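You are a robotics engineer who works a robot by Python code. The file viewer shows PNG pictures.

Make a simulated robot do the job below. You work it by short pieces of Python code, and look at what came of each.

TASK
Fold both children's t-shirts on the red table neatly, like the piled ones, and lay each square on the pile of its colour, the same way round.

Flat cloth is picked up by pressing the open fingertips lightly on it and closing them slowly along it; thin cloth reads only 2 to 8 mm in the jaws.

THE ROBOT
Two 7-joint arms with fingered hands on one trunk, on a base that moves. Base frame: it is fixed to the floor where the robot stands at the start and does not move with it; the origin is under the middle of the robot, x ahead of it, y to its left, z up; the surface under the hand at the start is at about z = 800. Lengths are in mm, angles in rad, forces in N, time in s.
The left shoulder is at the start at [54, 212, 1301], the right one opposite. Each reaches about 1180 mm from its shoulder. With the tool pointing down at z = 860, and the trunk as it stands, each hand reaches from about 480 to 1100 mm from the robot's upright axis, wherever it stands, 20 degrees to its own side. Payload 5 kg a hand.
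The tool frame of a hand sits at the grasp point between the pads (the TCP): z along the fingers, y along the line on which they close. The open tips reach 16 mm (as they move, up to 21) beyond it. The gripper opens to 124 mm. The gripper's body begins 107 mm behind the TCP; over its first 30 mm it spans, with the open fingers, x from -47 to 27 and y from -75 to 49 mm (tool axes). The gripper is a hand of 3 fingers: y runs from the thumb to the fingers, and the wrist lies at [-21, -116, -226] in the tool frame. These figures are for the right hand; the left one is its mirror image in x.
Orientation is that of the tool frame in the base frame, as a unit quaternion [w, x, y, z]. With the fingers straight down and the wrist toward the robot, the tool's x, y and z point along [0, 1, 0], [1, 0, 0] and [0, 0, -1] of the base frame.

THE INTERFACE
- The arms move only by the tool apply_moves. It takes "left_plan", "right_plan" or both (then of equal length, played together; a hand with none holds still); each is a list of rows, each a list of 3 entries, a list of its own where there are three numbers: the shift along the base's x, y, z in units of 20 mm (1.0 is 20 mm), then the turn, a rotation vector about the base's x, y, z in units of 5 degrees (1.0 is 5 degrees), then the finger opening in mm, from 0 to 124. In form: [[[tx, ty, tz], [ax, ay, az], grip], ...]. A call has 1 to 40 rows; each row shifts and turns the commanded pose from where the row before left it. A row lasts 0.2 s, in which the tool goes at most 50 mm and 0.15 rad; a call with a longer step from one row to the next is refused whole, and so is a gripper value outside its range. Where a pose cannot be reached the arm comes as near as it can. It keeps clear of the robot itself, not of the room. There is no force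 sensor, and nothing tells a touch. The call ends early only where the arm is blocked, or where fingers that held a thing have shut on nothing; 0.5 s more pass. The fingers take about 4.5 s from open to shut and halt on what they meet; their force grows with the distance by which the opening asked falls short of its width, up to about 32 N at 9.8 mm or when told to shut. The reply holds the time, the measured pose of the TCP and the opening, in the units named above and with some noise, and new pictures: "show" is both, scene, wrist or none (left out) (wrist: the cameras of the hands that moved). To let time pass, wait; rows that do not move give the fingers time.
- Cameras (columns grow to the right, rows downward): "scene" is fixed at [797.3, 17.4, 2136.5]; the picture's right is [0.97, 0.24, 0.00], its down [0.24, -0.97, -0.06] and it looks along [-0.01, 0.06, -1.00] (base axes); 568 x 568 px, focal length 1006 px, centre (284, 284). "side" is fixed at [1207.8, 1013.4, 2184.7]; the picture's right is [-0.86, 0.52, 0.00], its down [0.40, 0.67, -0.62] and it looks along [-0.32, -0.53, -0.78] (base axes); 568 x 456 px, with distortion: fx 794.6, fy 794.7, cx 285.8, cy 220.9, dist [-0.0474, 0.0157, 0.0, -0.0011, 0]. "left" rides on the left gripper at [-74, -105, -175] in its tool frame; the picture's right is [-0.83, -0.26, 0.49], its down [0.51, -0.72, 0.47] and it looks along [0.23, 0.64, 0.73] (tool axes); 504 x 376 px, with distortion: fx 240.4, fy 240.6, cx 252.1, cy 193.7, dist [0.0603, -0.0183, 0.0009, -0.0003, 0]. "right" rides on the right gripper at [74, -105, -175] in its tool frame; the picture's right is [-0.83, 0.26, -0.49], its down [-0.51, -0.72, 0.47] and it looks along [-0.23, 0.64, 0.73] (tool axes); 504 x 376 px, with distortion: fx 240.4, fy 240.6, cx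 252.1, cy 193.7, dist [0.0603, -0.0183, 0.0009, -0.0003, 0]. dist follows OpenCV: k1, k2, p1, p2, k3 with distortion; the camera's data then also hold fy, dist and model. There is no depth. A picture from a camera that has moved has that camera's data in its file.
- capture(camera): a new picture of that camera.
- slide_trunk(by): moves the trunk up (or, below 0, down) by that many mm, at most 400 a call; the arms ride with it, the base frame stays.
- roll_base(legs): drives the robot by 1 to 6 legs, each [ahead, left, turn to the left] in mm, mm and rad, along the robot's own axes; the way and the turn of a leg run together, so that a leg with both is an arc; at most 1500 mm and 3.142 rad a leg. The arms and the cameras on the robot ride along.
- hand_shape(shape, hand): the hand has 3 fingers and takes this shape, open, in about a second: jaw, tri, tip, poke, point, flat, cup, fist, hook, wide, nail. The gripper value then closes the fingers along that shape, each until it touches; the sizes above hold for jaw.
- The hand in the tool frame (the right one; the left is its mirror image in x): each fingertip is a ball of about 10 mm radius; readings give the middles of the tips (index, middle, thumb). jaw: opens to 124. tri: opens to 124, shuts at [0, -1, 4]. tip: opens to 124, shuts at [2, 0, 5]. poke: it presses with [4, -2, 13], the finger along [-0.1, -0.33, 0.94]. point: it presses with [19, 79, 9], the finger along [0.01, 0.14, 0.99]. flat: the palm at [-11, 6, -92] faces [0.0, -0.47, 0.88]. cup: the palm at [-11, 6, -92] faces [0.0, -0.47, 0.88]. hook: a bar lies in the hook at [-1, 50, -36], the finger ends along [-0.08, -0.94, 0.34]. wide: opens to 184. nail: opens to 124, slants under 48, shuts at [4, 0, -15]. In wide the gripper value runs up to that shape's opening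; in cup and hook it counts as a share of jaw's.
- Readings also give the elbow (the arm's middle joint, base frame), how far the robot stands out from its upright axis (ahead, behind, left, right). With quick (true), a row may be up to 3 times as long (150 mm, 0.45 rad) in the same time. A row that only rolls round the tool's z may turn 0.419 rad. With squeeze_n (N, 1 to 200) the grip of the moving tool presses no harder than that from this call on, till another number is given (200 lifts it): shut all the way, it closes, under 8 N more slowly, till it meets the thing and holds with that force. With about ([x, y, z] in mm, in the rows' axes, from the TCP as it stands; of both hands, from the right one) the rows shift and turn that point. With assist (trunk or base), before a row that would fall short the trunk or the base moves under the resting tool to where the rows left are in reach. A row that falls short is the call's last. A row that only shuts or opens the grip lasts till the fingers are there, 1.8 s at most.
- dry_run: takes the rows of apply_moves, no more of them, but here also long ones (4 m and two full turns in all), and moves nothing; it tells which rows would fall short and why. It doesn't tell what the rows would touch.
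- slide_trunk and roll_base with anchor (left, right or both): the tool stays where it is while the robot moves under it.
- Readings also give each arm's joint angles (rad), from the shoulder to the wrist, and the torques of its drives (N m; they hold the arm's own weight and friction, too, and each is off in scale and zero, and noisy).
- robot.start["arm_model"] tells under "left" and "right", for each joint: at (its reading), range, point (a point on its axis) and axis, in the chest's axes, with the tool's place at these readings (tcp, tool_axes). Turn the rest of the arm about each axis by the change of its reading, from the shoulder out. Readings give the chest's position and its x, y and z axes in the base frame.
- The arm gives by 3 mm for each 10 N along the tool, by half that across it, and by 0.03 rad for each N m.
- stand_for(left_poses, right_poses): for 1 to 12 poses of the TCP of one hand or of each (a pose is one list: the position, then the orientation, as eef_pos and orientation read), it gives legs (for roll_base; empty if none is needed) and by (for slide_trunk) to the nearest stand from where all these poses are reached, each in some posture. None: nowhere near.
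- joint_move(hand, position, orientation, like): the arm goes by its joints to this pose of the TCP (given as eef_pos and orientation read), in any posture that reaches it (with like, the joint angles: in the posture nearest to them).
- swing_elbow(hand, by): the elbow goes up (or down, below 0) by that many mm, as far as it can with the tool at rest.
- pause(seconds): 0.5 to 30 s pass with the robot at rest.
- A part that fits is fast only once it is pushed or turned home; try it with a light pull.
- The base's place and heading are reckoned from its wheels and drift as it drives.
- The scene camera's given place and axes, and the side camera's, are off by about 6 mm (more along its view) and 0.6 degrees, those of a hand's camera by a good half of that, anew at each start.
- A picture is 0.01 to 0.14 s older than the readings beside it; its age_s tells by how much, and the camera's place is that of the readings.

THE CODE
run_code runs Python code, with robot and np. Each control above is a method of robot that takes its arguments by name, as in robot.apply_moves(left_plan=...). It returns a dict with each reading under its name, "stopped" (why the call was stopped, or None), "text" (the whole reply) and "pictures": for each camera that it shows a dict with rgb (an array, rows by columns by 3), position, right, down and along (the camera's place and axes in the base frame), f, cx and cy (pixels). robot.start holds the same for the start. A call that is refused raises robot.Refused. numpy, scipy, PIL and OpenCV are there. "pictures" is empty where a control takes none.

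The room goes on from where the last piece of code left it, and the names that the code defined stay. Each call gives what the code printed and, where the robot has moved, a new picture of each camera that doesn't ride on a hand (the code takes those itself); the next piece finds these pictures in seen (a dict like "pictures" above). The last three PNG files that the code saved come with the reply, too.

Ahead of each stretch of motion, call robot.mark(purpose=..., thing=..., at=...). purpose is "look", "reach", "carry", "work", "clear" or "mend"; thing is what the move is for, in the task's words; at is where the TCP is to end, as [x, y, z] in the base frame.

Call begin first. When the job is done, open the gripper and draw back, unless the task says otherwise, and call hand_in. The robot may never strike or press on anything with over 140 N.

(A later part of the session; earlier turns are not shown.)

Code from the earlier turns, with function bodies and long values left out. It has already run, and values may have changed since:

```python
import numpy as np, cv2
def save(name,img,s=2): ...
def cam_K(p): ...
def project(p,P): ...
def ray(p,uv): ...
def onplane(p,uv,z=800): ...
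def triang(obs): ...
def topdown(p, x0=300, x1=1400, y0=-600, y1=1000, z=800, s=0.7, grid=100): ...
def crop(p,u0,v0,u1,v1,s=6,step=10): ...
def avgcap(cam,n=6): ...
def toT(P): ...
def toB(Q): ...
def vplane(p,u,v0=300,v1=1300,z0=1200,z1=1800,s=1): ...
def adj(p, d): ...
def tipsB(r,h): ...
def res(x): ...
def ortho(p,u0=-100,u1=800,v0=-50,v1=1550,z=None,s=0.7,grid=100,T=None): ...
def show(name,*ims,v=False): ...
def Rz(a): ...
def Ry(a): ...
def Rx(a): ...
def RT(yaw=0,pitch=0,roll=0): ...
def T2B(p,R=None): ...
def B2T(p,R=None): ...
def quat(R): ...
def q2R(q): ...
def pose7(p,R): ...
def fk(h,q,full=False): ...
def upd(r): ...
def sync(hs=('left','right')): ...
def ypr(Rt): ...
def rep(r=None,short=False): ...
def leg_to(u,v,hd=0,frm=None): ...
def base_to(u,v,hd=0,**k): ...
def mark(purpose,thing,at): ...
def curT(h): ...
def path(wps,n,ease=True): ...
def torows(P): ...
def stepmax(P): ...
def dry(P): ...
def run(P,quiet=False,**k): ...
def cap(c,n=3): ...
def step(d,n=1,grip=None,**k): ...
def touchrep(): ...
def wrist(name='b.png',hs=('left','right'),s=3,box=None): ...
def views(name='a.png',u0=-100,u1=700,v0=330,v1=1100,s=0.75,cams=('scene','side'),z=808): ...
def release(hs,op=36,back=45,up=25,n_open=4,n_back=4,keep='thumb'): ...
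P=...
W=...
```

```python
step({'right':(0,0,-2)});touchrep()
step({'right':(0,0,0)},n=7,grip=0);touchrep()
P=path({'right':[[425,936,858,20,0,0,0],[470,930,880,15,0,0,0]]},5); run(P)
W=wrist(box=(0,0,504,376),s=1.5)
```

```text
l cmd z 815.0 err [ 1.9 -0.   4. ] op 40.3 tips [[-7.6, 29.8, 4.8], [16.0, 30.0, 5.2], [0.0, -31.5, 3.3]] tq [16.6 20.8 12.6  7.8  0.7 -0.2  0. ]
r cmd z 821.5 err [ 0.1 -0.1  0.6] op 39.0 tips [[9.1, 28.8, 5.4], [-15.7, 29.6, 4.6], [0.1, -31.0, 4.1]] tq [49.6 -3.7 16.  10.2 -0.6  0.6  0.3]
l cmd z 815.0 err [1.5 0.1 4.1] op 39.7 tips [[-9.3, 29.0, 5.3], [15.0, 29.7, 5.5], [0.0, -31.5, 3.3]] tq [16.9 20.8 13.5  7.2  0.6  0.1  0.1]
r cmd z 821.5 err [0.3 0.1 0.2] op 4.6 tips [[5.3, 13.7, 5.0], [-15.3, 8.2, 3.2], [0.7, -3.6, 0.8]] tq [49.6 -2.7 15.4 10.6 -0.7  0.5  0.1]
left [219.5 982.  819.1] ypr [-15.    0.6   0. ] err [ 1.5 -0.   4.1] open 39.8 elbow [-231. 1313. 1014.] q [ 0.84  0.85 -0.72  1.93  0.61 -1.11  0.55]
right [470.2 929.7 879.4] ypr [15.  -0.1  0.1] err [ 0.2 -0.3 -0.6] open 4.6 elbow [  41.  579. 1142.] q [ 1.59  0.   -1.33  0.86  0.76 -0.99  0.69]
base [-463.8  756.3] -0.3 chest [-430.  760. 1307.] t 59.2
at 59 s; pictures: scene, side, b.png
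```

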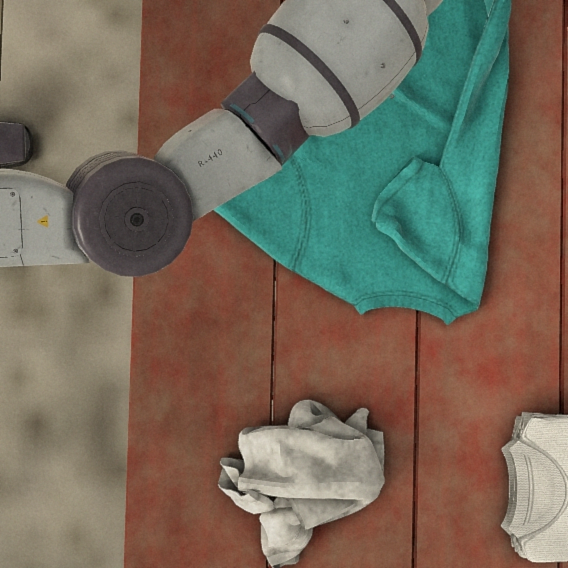

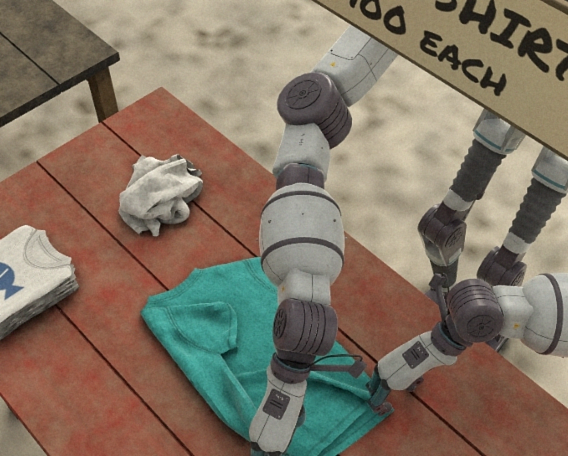

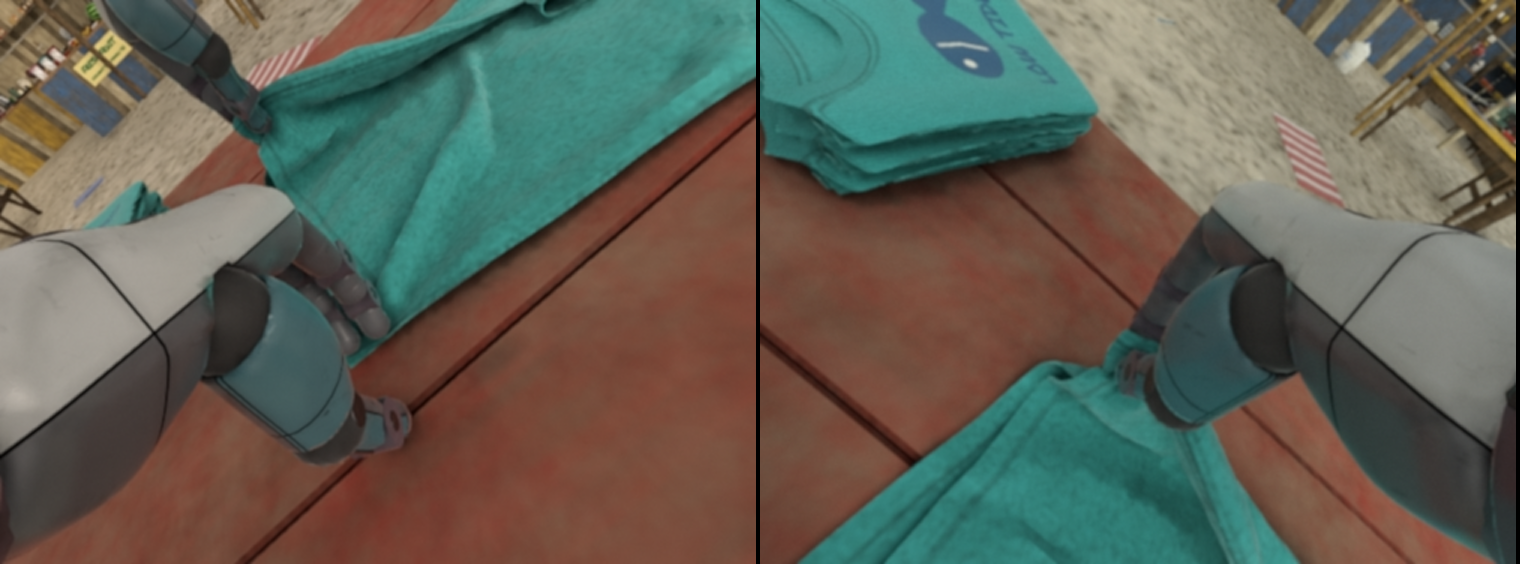

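```python
P=path({'right':[[515,923,885,15,16,0,0],[562,914,876,15,33,0,0]]},7)
if dry(P):
    run(P)
    W=wrist(box=(0,0,504,376),s=1.5)
```

```text
step [17.939  0.11 ]
every row is in reach
left [220.1 981.5 819.4] ypr [-15.    0.8  -0.1] err [ 2.1 -0.5  4.4] open 40.6 elbow [-231. 1313. 1014.] q [ 0.84  0.84 -0.72  1.93  0.61 -1.1   0.55]
right [561.5 914.4 875.6] ypr [15.1 33.  -0.1] err [-0.5  0.4 -0.4] open 4.5 elbow [  17.  563. 1085.] q [ 1.45  0.04 -1.28  0.82 -0.08 -0.51  1.24]
base [-463.8  756.3] -0.3 chest [-430.  760. 1308.] t 61.2
at 61 s; pictures: scene, side, b.png
```

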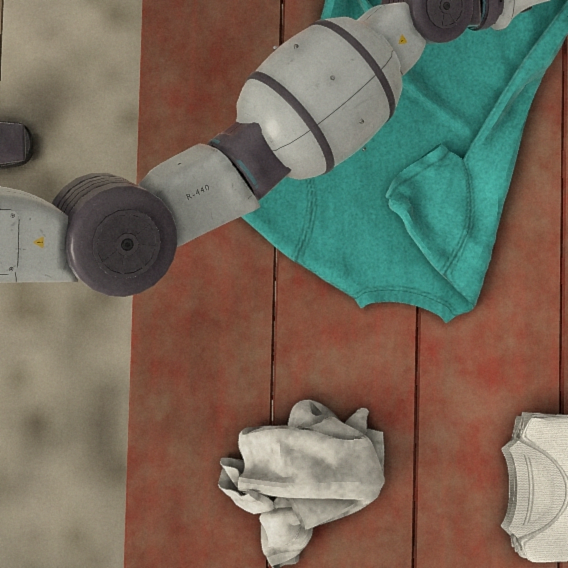

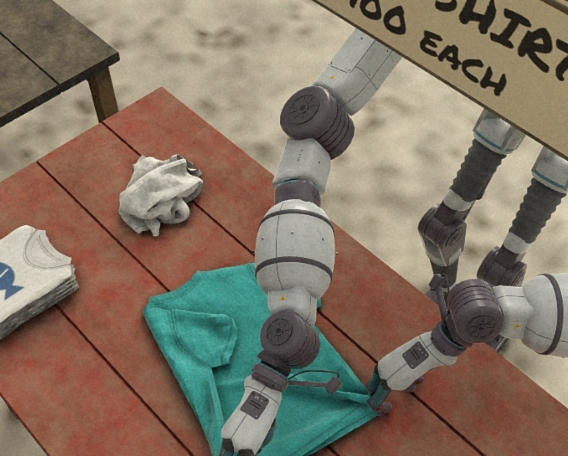

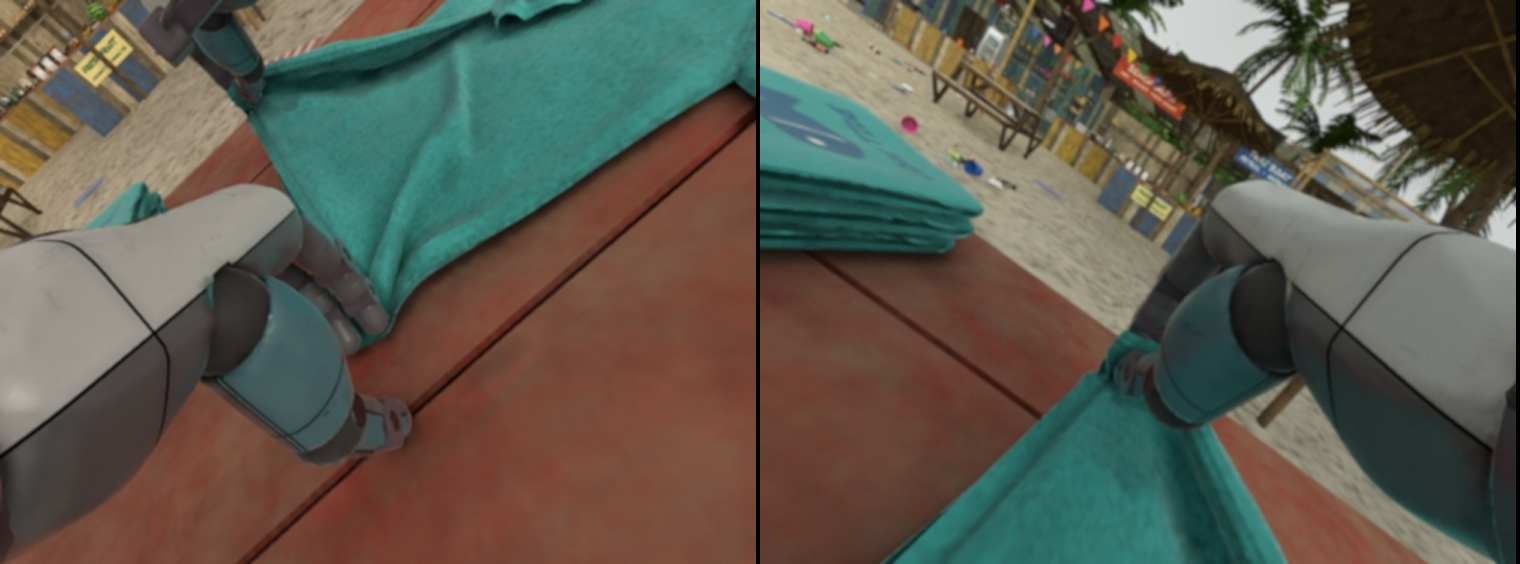

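```python
V={c:cap(c) for c in ('scene','side')}
show('a.png',crop(W['left'],160,40,420,260,4))
show('b.png',crop(V['side'],200,320,420,456,4.5))
show('c.png',ortho(W['left'],150,550,650,1100,z=810,s=1.6,grid=50))
```

```text
at 61 s; pictures: a.png, b.png, c.png
```

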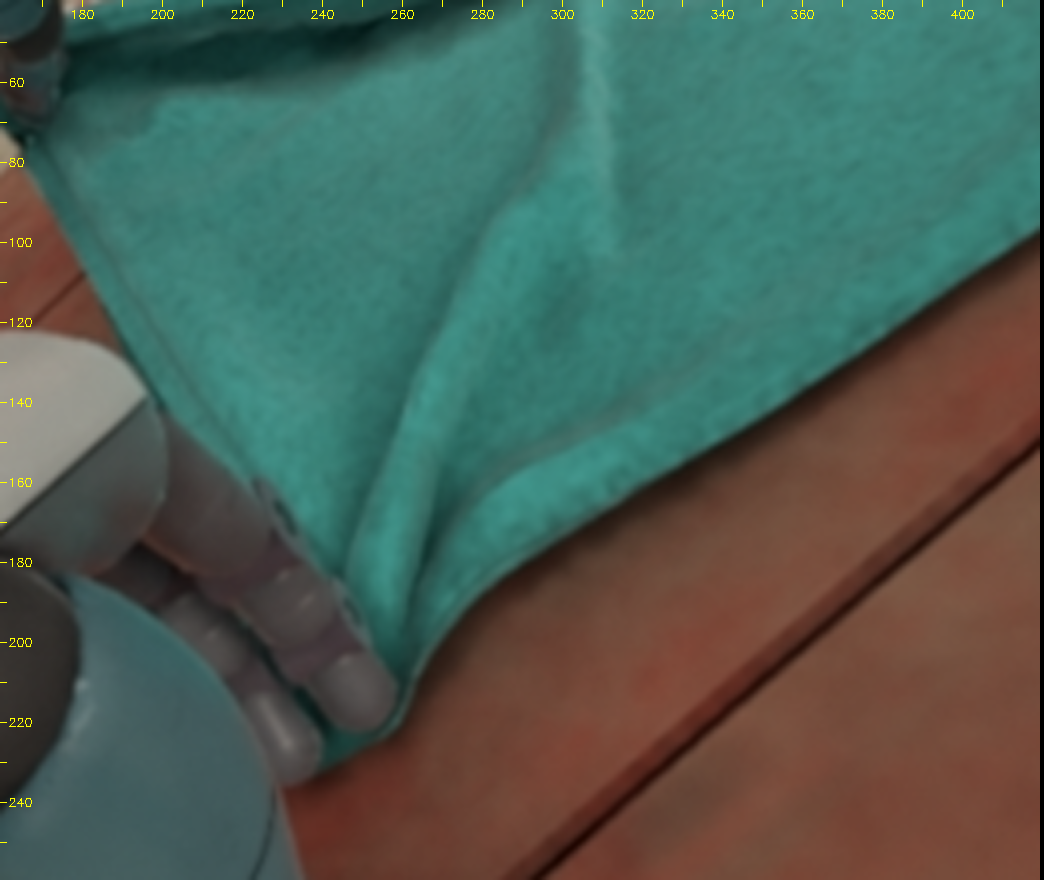

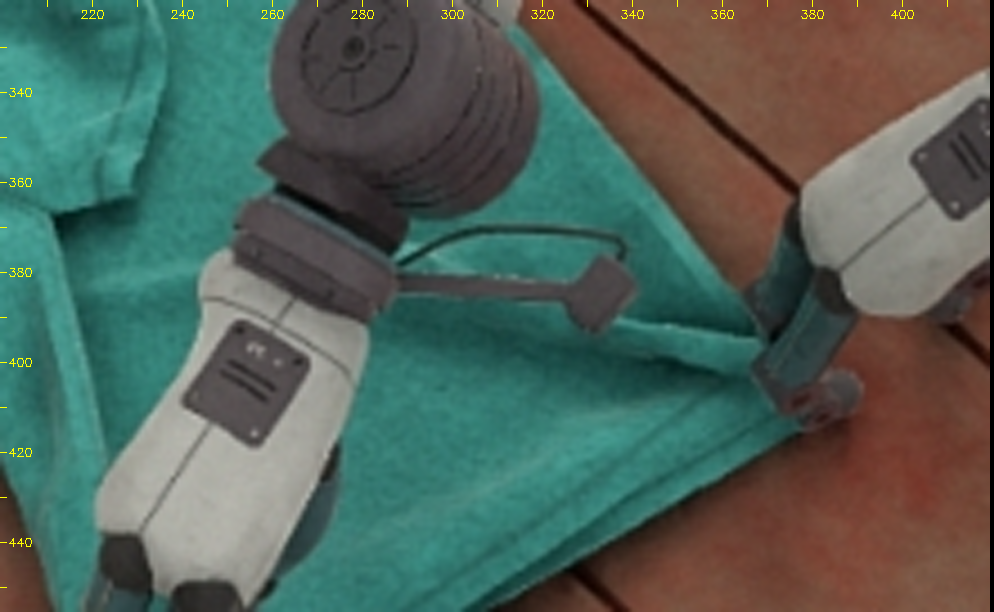

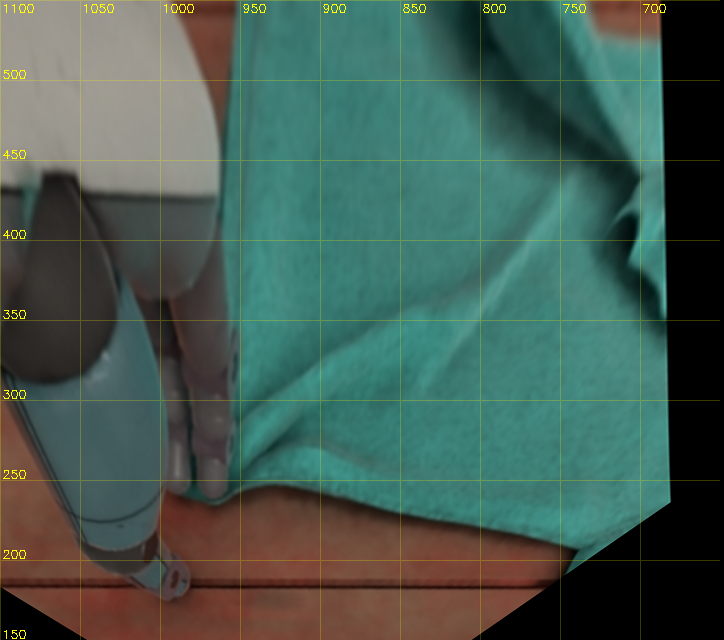

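```python
c=curT('left');R1_=RT(*c[3:6]);tipm=np.array([15.5,29.8,5.0]);piv=c[:3]+R1_@tipm
A=[]
for f in (0.34,0.67,1,1,1,1,1):
    e=c.copy();e[5]=-17*f;e[:3]=piv-RT(*e[3:6])@tipm+np.array([0,0,-1.0*f]);A.append(e)
c=curT('right');B=[c+np.array([22,-4,0,0,3,0,0])*f for f in (0,0,0,0.25,0.5,0.75,1)]
P={'left':np.array(A),'right':np.array(B)}
if dry(P):
    run(P);touchrep()
    W=wrist(box=(0,0,504,376),s=1.5)
    show('c.png',ortho(W['left'],150,550,650,1100,z=810,s=1.6,grid=50))
```

```text
step [5.59  0.101]
every row is in reach
left [221.1 984.7 823.3] ypr [-14.8   0.8 -16.4] err [2.6 0.6 5. ] open 39.5 elbow [-249. 1328. 1022.] q [ 0.79  0.88 -0.64  1.84  0.95 -0.93  0.45]
right [583.7 909.9 875.3] ypr [14.9 35.9 -0. ] err [-0.3 -0.1 -0.7] open 4.5 elbow [  15.  586. 1083.] q [ 1.44 -0.01 -1.23  0.7  -0.23 -0.42  1.32]
base [-463.8  756.3] -0.3 chest [-430.  760. 1308.] t 63.5
l cmd z 818.3 err [2.6 0.6 5. ] op 39.5 tips [[-9.2, 30.4, 4.4], [15.8, 30.7, 5.0], [0.0, -31.5, 3.3]] tq [15.3 24.9 12.2  7.6  0.7 -0.9  0.1]
r cmd z 876.0 err [-0.3 -0.1 -0.7] op 4.5 tips [[4.4, 14.0, 4.9], [-15.3, 8.2, 3.2], [-0.3, -5.0, 1.3]] tq [57.  -3.6 12.7 13.  -1.2  0.1  0.2]
at 64 s; pictures: scene, side, b.png, c.png
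```

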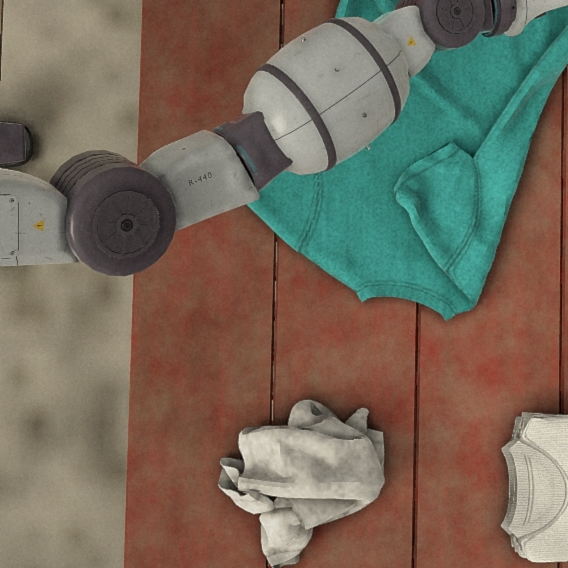

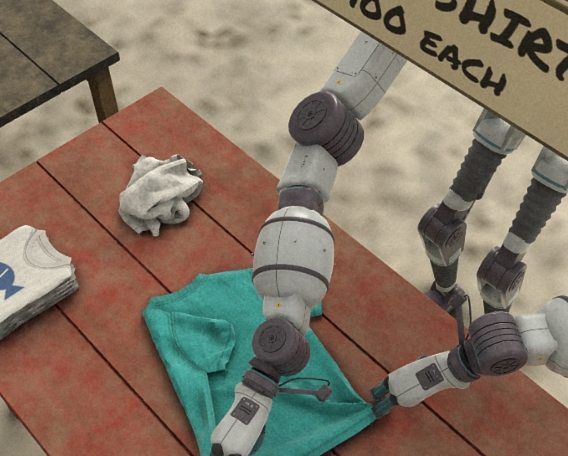

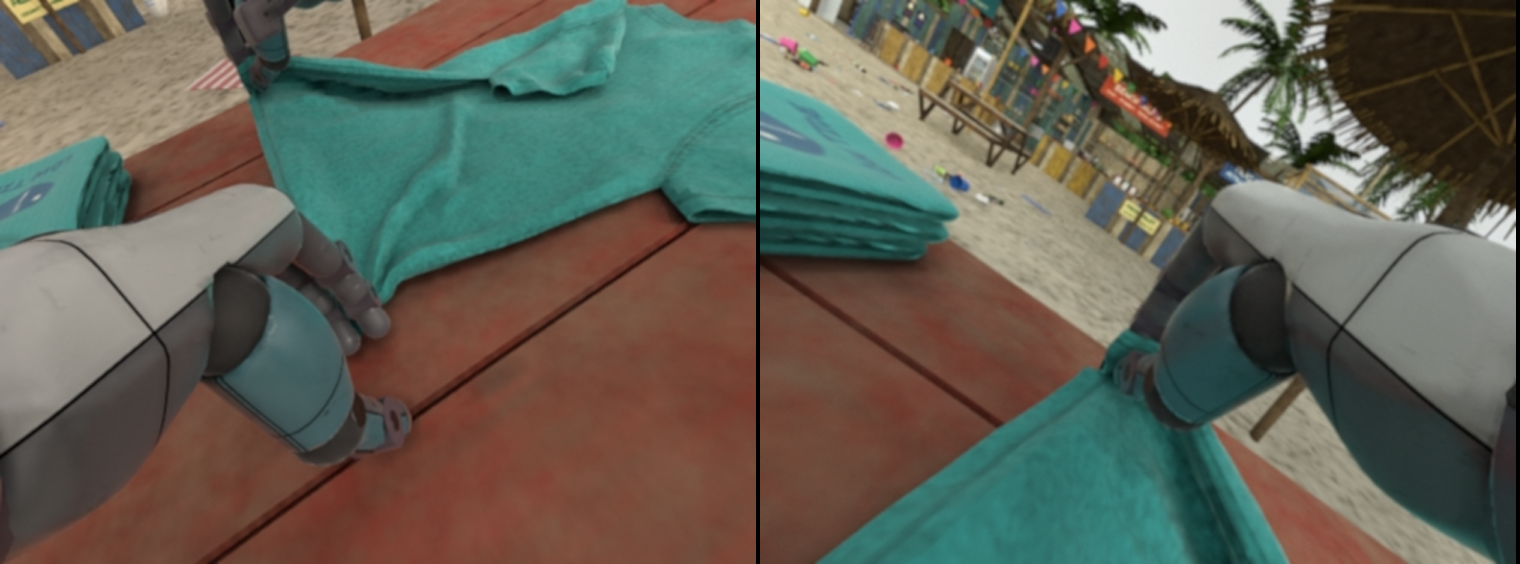

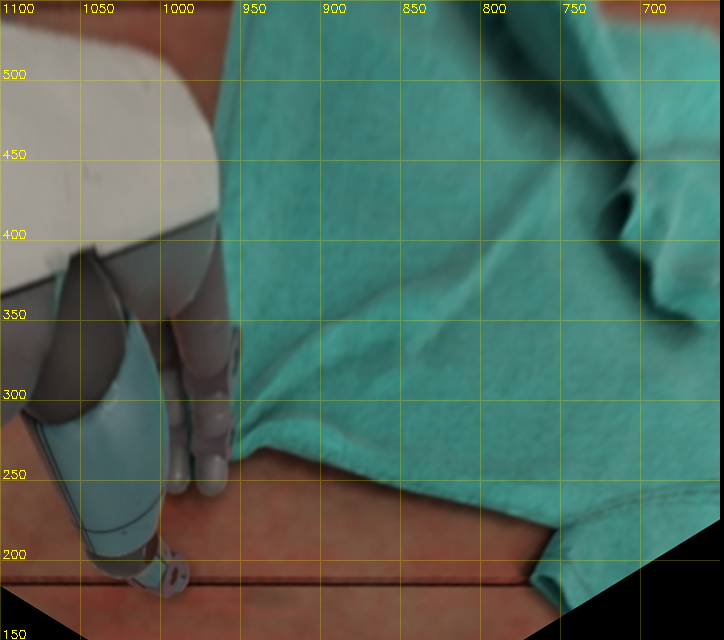

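```python
mark('reach','teal t-shirt: near hem corner',[275,965,815])
P=path({'left':[[235,976,850,-15,0,-8,42],[262,966,858,-15,0,0,44]]},5)
run(P)
V={c:cap(c) for c in ('scene','side')}
W=wrist(box=(0,0,504,376),s=1.5)
show('a.png',crop(W['left'],180,120,400,320,4.5),crop(V['side'],310,350,410,450,5))
show('c.png',ortho(W['left'],150,550,650,1100,z=810,s=1.6,grid=50))
```

```text
left [262.7 965.3 857.8] ypr [-15.  -0.   0.] err [ 0.7 -0.7 -0.2] open 42.6 elbow [-186. 1291. 1020.] q [ 0.96  0.78 -0.74  1.86  0.66 -1.19  0.51]
right [585.1 909.8 875.2] ypr [14.8 36.  -0.1] err [ 1.1 -0.2 -0.8] open 4.5 elbow [  15.  586. 1083.] q [ 1.44 -0.01 -1.23  0.7  -0.23 -0.42  1.32]
base [-463.8  756.3] -0.3 chest [-429.  760. 1308.] t 65.0
at 65 s; pictures: scene, side, b.png, a.png, c.png
```

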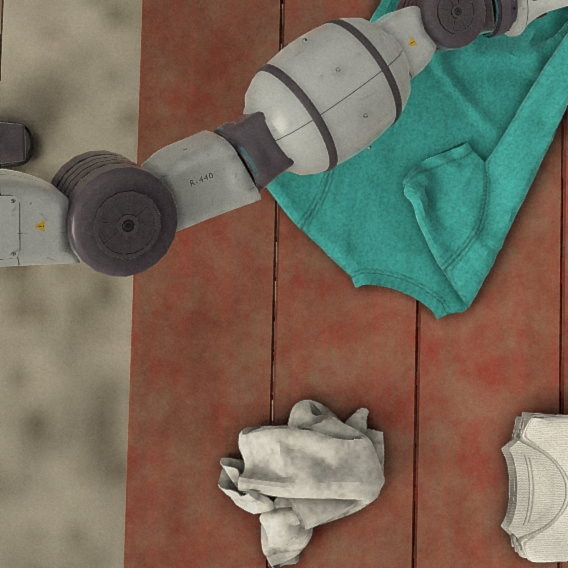

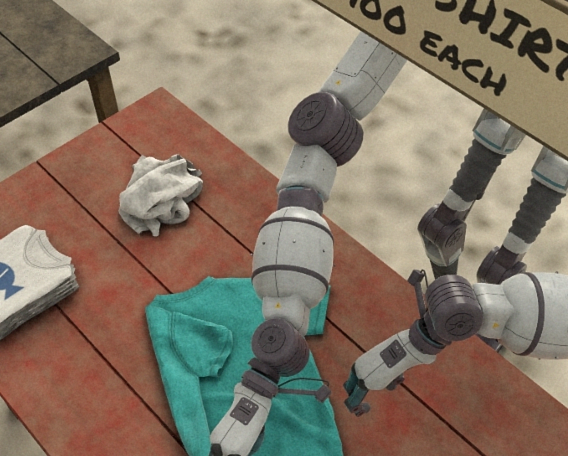

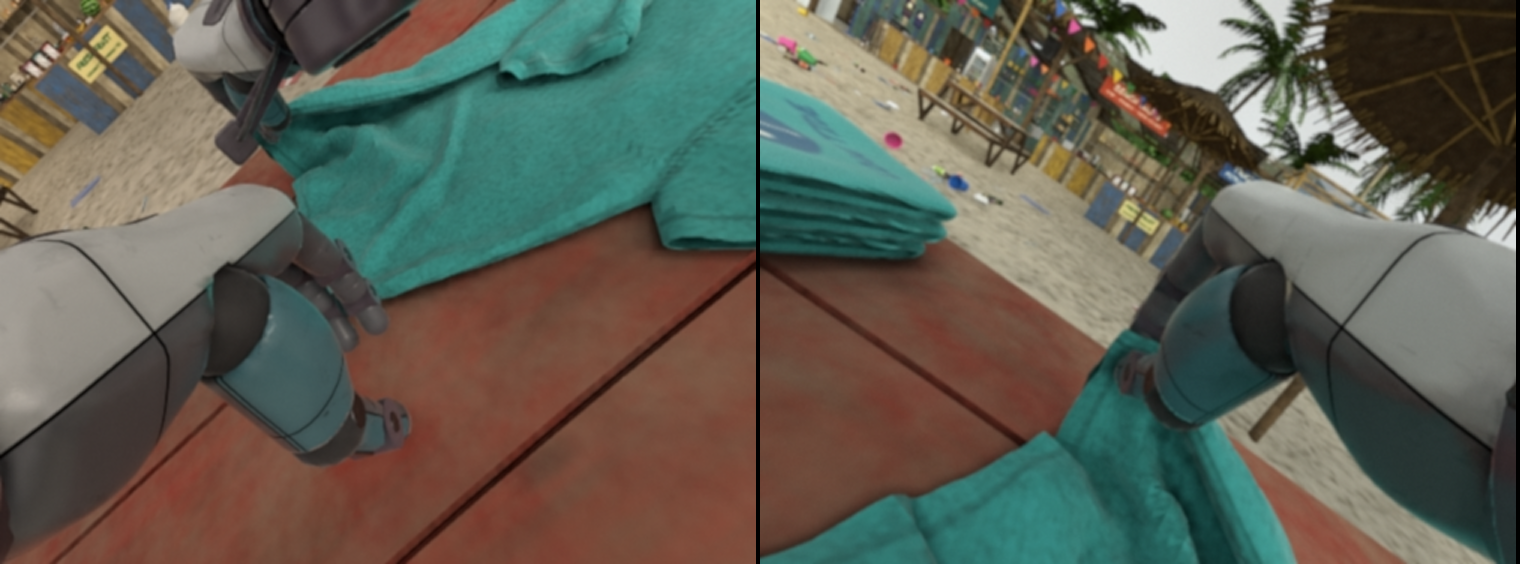

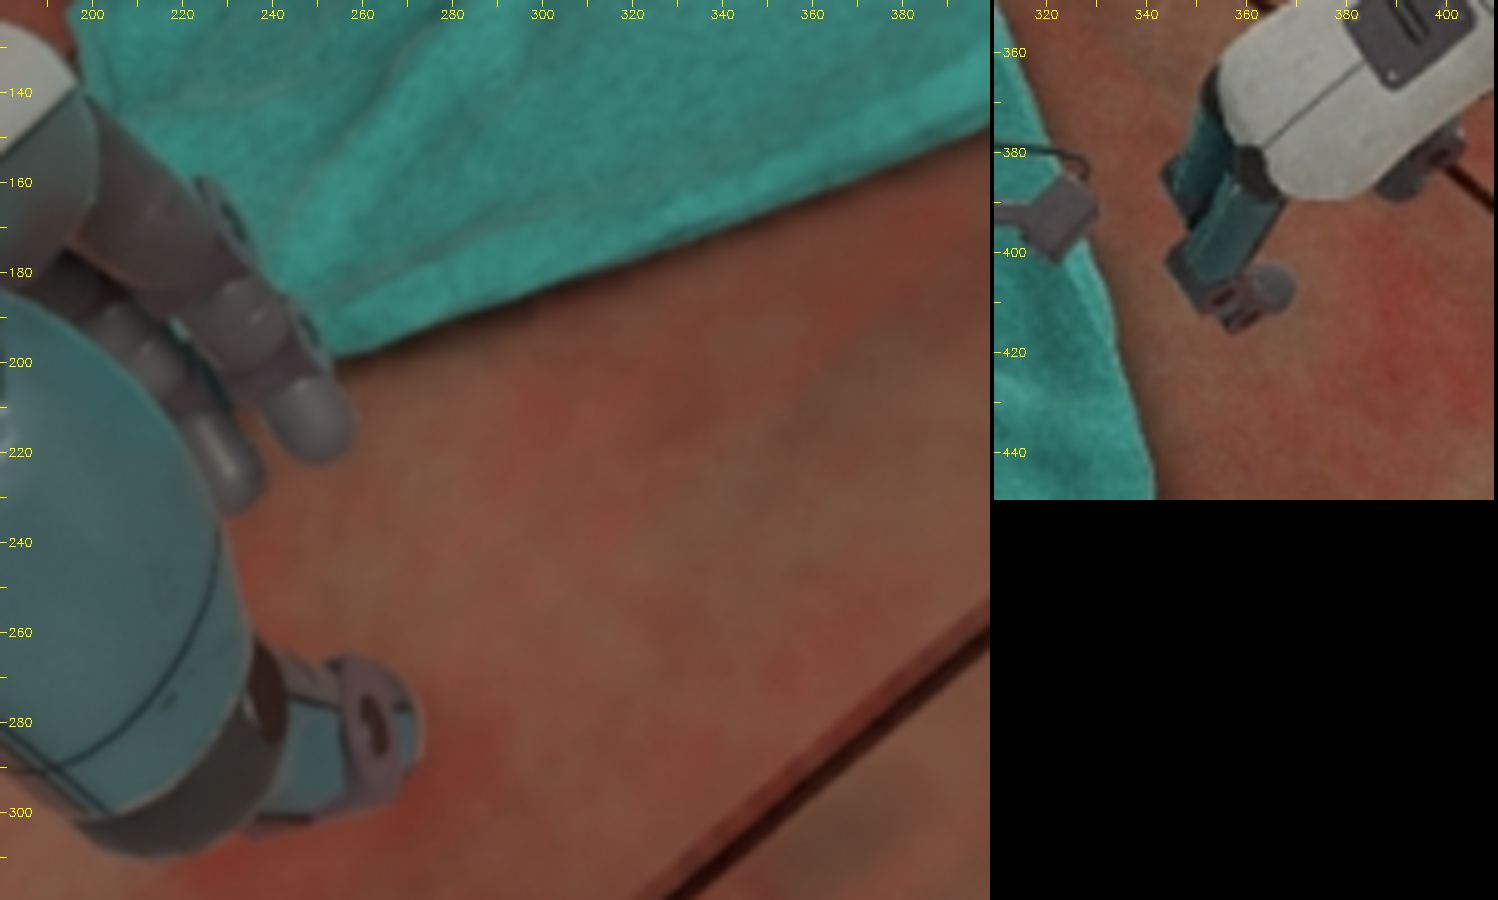

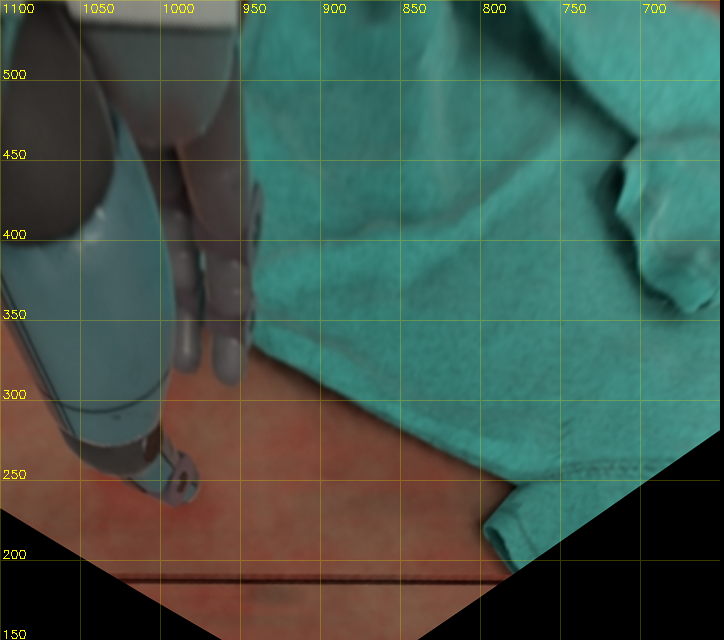

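```python
mark('mend','teal t-shirt: near hem corner',[385,1015,815])
P=path({'left':[[290,1020,880,-25,0,0,44],[335,1075,875,-35,0,0,44]],'right':[[575,912,868,30,34,0,0],[565,914,860,42,32,0,0]]},8)
if dry(P):
    run(P)
    V={c:cap(c) for c in ('scene','side')}
    W=wrist(box=(0,0,504,376),s=1.5)
    show('c.png',ortho(W['left'],200,650,700,1150,z=810,s=1.6,grid=50))
```

```text
step [25.603  0.082]
every row is in reach
left [ 335.6 1075.2  874.7] ypr [-34.9  -0.3   0. ] err [ 0.6  0.2 -0.3] open 42.6 elbow [-161. 1311. 1070.] q [ 1.11  0.84 -0.73  1.52  1.17 -1.05 -0.21]
right [565.6 913.8 859.2] ypr [41.9 31.9  0.1] err [ 0.6 -0.2 -0.8] open 4.5 elbow [  46.  583. 1160.] q [ 1.66 -0.01 -1.94  0.5   0.36  0.21  1.32]
base [-463.8  756.3] -0.3 chest [-429.  760. 1308.] t 67.2
at 67 s; pictures: scene, side, b.png, c.png
```

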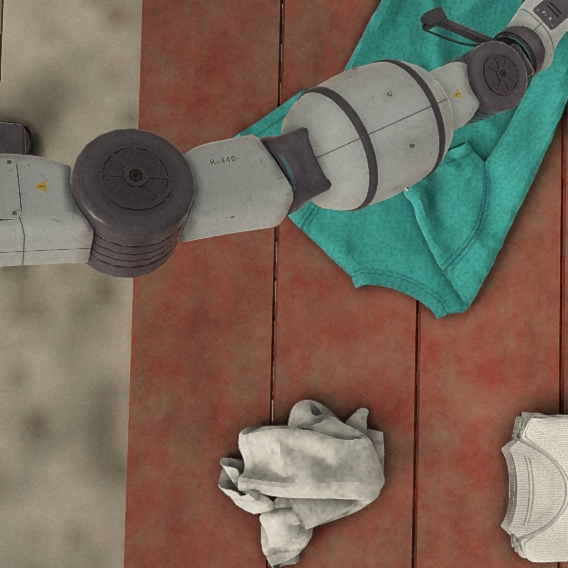

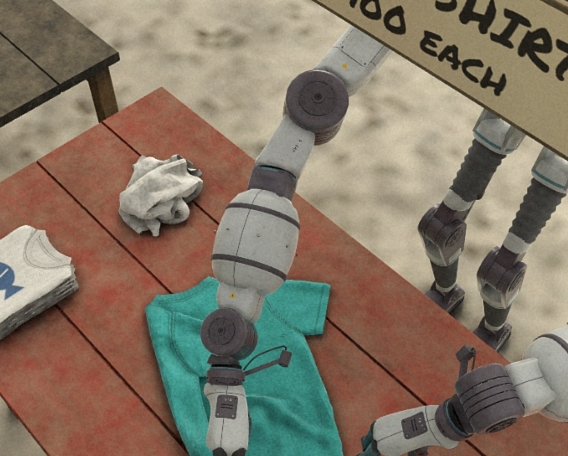

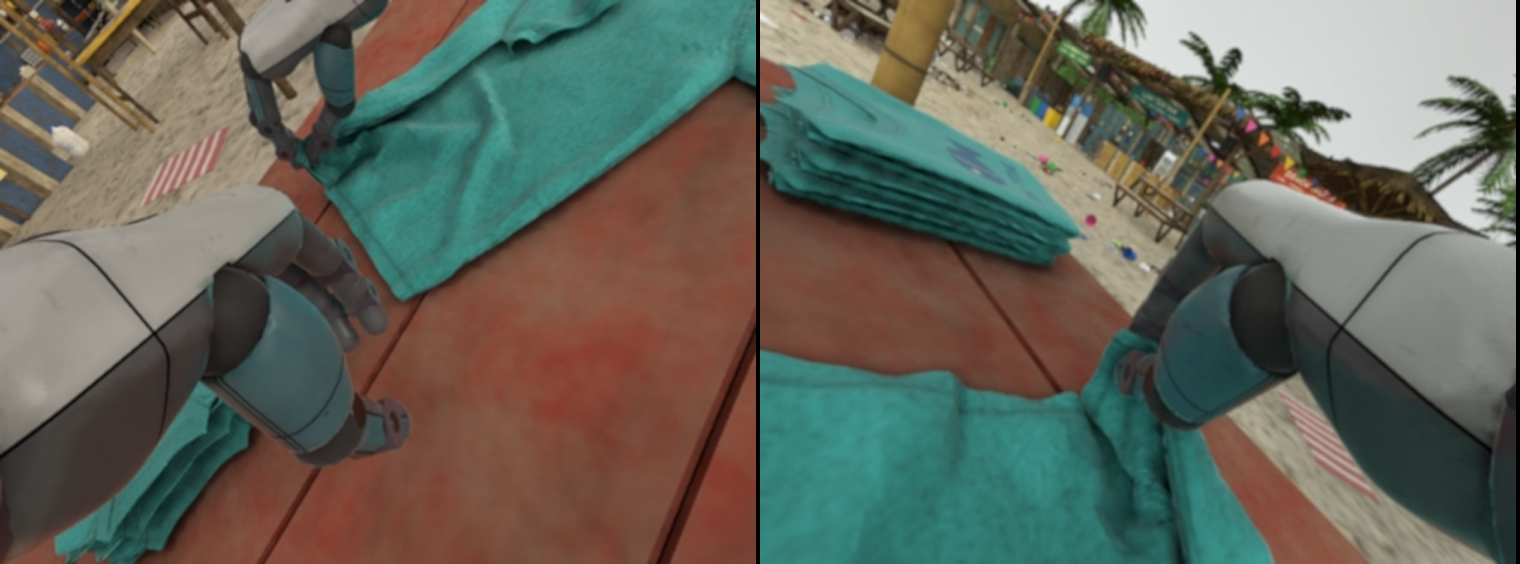

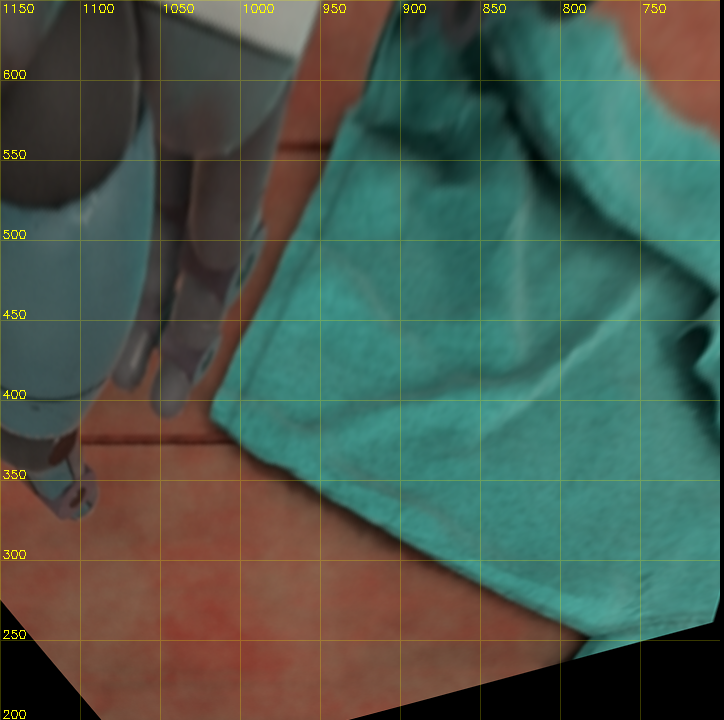

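```python
P=path({'left':[[372,1025,850,-60,2,0,44],[387,1002,826,-70,3,0,44],[387,1001,814,-70,3,0,44]]},9)
if dry(P):
    run(P,quiet=True); touchrep()
    W=wrist(hs=('left',),box=(150,120,404,376),s=3)
```

```text
step [21.343  0.115]
every row is in reach
l cmd z 814.0 err [ 0.3 -0.3  3.8] op 43.2 tips [[-9.5, 31.1, 4.7], [14.6, 32.8, 5.1], [-0.3, -31.7, 3.3]] tq [28.7 12.  10.9  8.   0.5  0.5 -0. ]
r cmd z 860.0 err [-0.7 -0.2 -1.4] op 4.5 tips [[4.4, 14.0, 4.9], [-15.3, 8.2, 3.2], [-0.3, -5.0, 1.3]] tq [56.7 -1.9 10.4 -3.4  0.3  0.4  0.1]
at 70 s; pictures: scene, side, b.png
```

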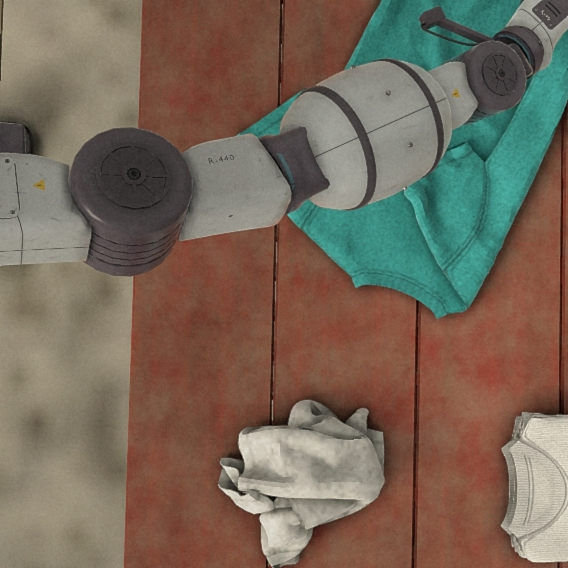

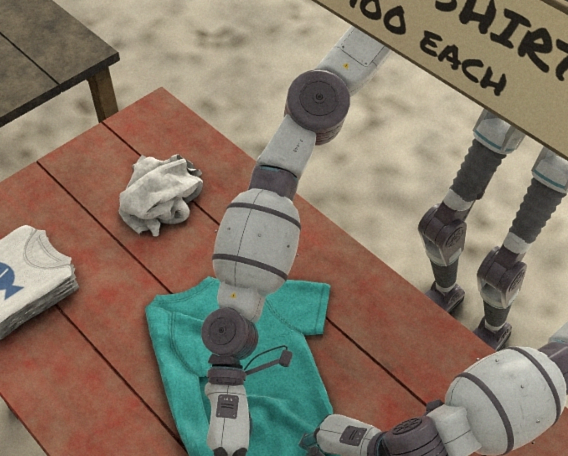

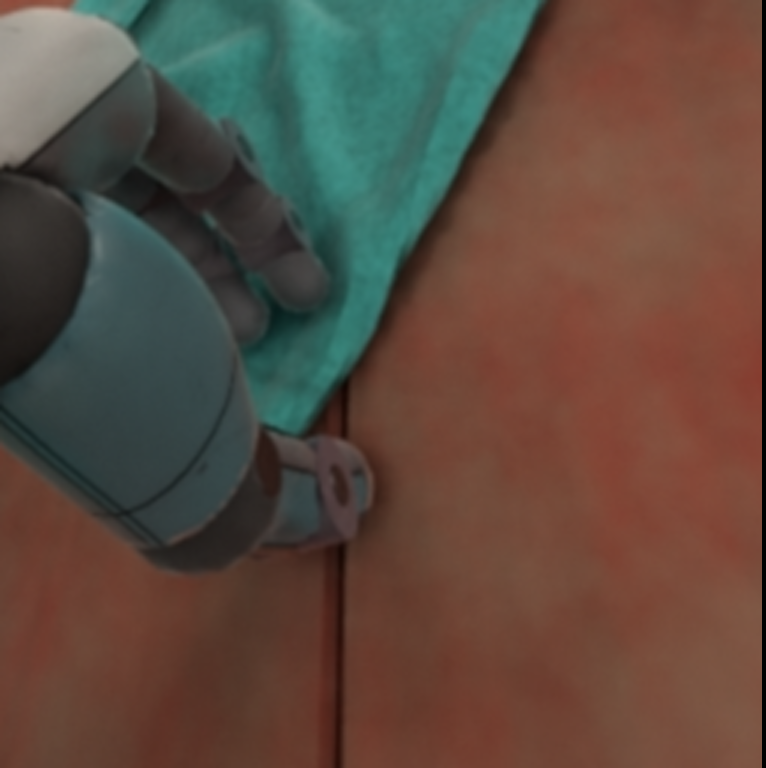

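```python
step({'left':(0,0,0.7)},n=8,grip=0);touchrep()
P=path({'left':[[355,1003,832,-68,3,0,0],[290,1005,838,-60,3,0,0],[232,1002,836,-55,3,0,0]],
        'right':[[563,918,857,38,32,0,0],[556,928,850,30,32,0,0],[548,938,845,22,32,0,0]]},10)
if dry(P):
    run(P)
    V=views(v1=1150)
    W=wrist(box=(0,0,504,376),s=1.5)
```

```text
l cmd z 814.7 err [ 0.6 -0.3  1.2] op 7.4 tips [[-10.3, 13.1, 4.0], [14.8, 9.1, 1.3], [-2.2, -3.0, 0.2]] tq [32.2 12.6 13.6  8.2  1.   0.1 -0. ]
r cmd z 860.0 err [ 0.4 -0.5 -1.1] op 4.5 tips [[4.4, 14.0, 4.9], [-15.3, 8.2, 3.2], [-0.3, -5.0, 1.3]] tq [56.8 -1.7  9.2 -3.9  0.2  0.4  0.1]
step [21.642  0.052]
every row is in reach
left [ 233.3 1001.9  836.2] ypr [-55.    3.1   0.3] err [ 1.3 -0.1  0.2] open 6.6 elbow [-213. 1330. 1050.] q [ 0.94  0.9  -0.72  1.73  1.32 -0.98 -0.48]
right [548.7 938.5 844.1] ypr [21.8 31.9  0.2] err [ 0.7  0.5 -0.9] open 4.5 elbow [  16.  574. 1085.] q [ 1.46  0.02 -1.36  0.76 -0.01 -0.37  1.2 ]
base [-463.7  756.2] -0.3 chest [-429.  760. 1308.] t 75.1
at 76 s; pictures: scene, side, a.png, b.png
```

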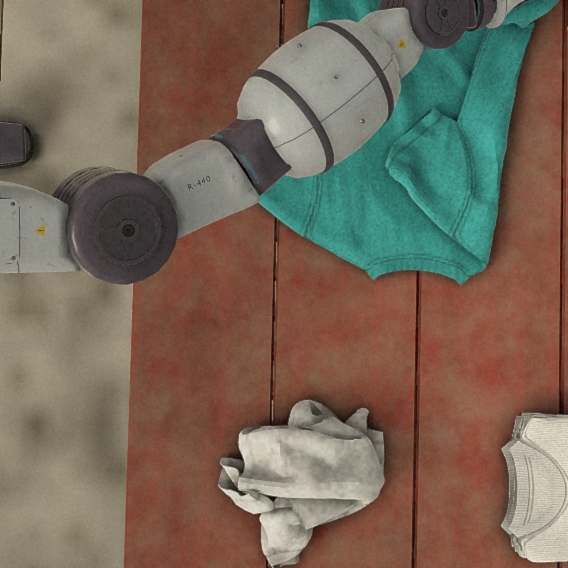

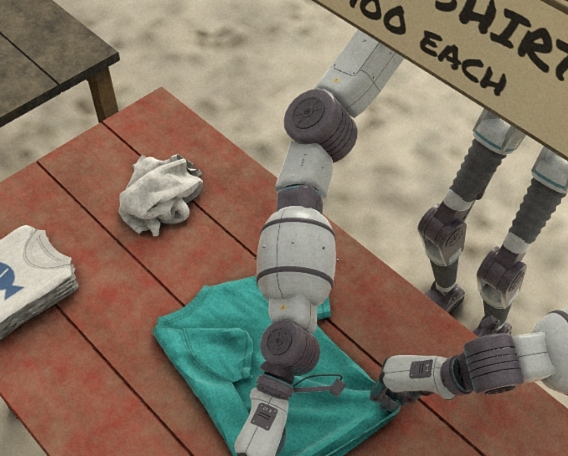

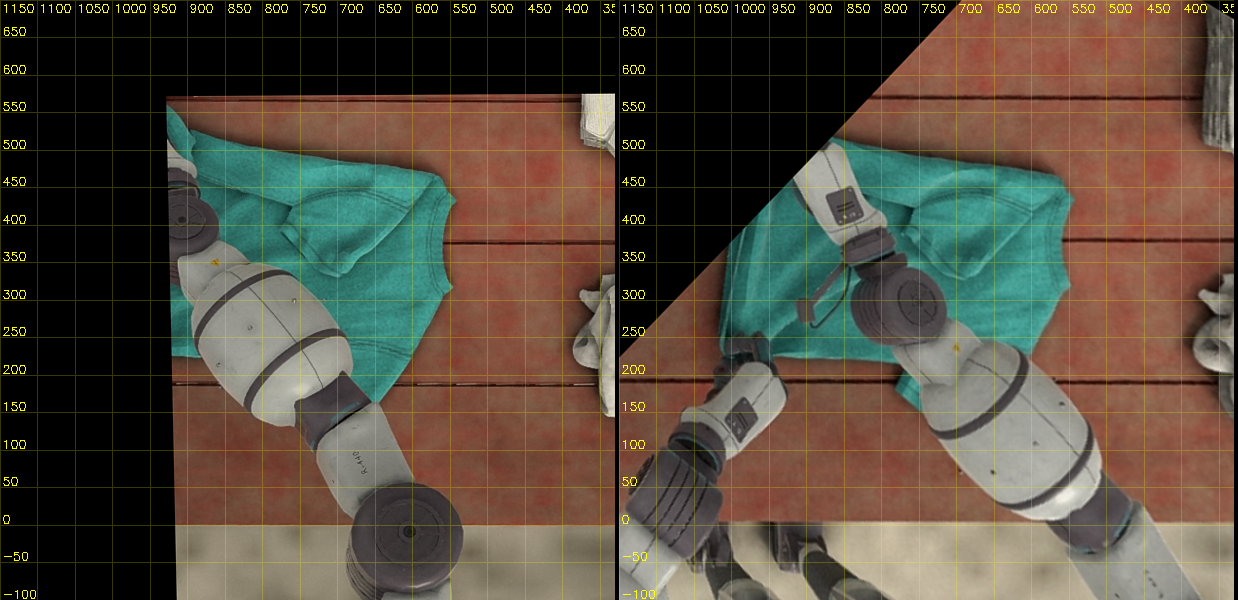

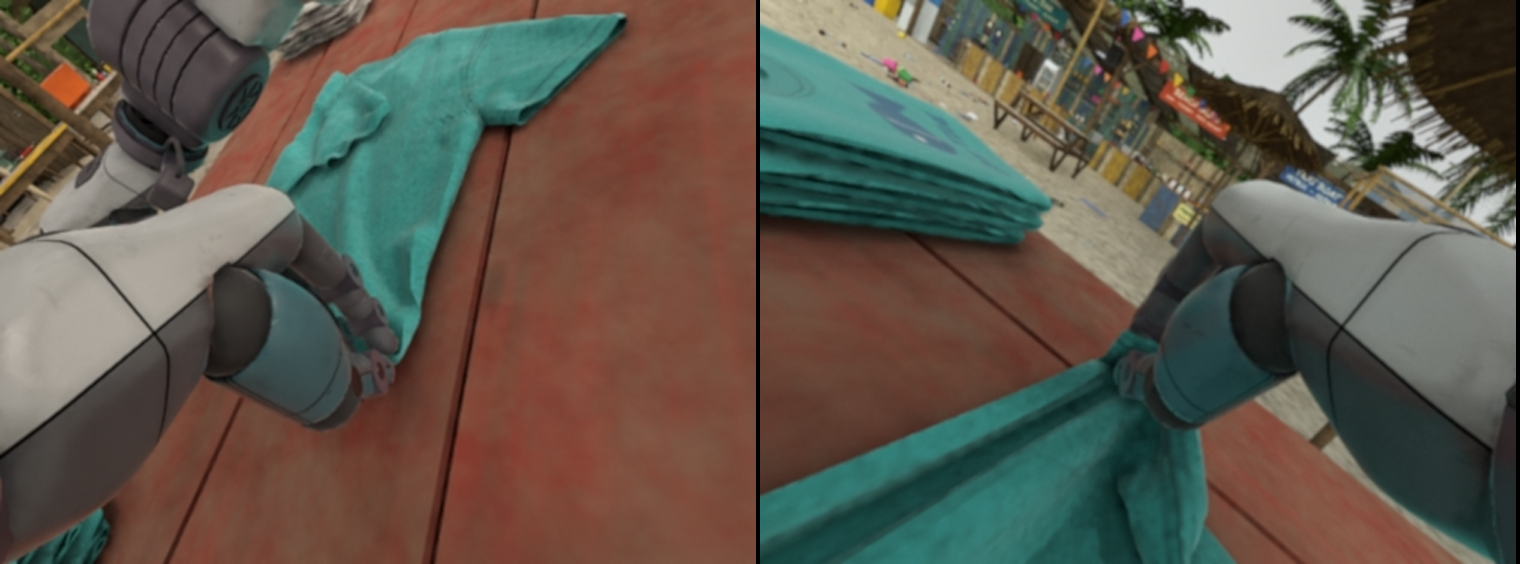

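```python
mark('work','teal t-shirt: fold the far side in',[425,982,832])
P=path({'left':[[230,1004,828,-55,3,0,0],[228,1006,823,-55,3,0,0],[228,1006,823,-55,3,0,0]],
        'right':[[508,962,876,32,24,0,0],[458,976,866,42,15,0,0],[422,982,832,48,10,0,0]]},10)
if dry(P):
    run(P)
    V=views(v1=1150)
    W=wrist(box=(0,0,504,376),s=1.5)
    show('c.png',ortho(W['left'],50,650,500,1100,z=812,s=1.2,grid=50),ortho(W['right'],250,650,800,1200,z=812,s=1.6,grid=50))
```

```text
step [23.178  0.084]
every row is in reach
left [ 228.5 1005.9  822.7] ypr [-55.    3.    0.2] err [ 0.5 -0.1 -0.3] open 6.6 elbow [-218. 1332. 1046.] q [ 0.92  0.9  -0.72  1.73  1.32 -0.97 -0.49]
right [421.9 982.2 832.5] ypr [48.1 10.1  0. ] err [-0.1  0.2  0.5] open 4.5 elbow [  60.  555. 1212.] q [ 1.78  0.05 -1.97  0.96  1.51 -0.33  0.22]
base [-463.6  756.3] -0.3 chest [-429.  760. 1307.] t 78.8
at 79 s; pictures: scene, side, a.png, b.png, c.png
```

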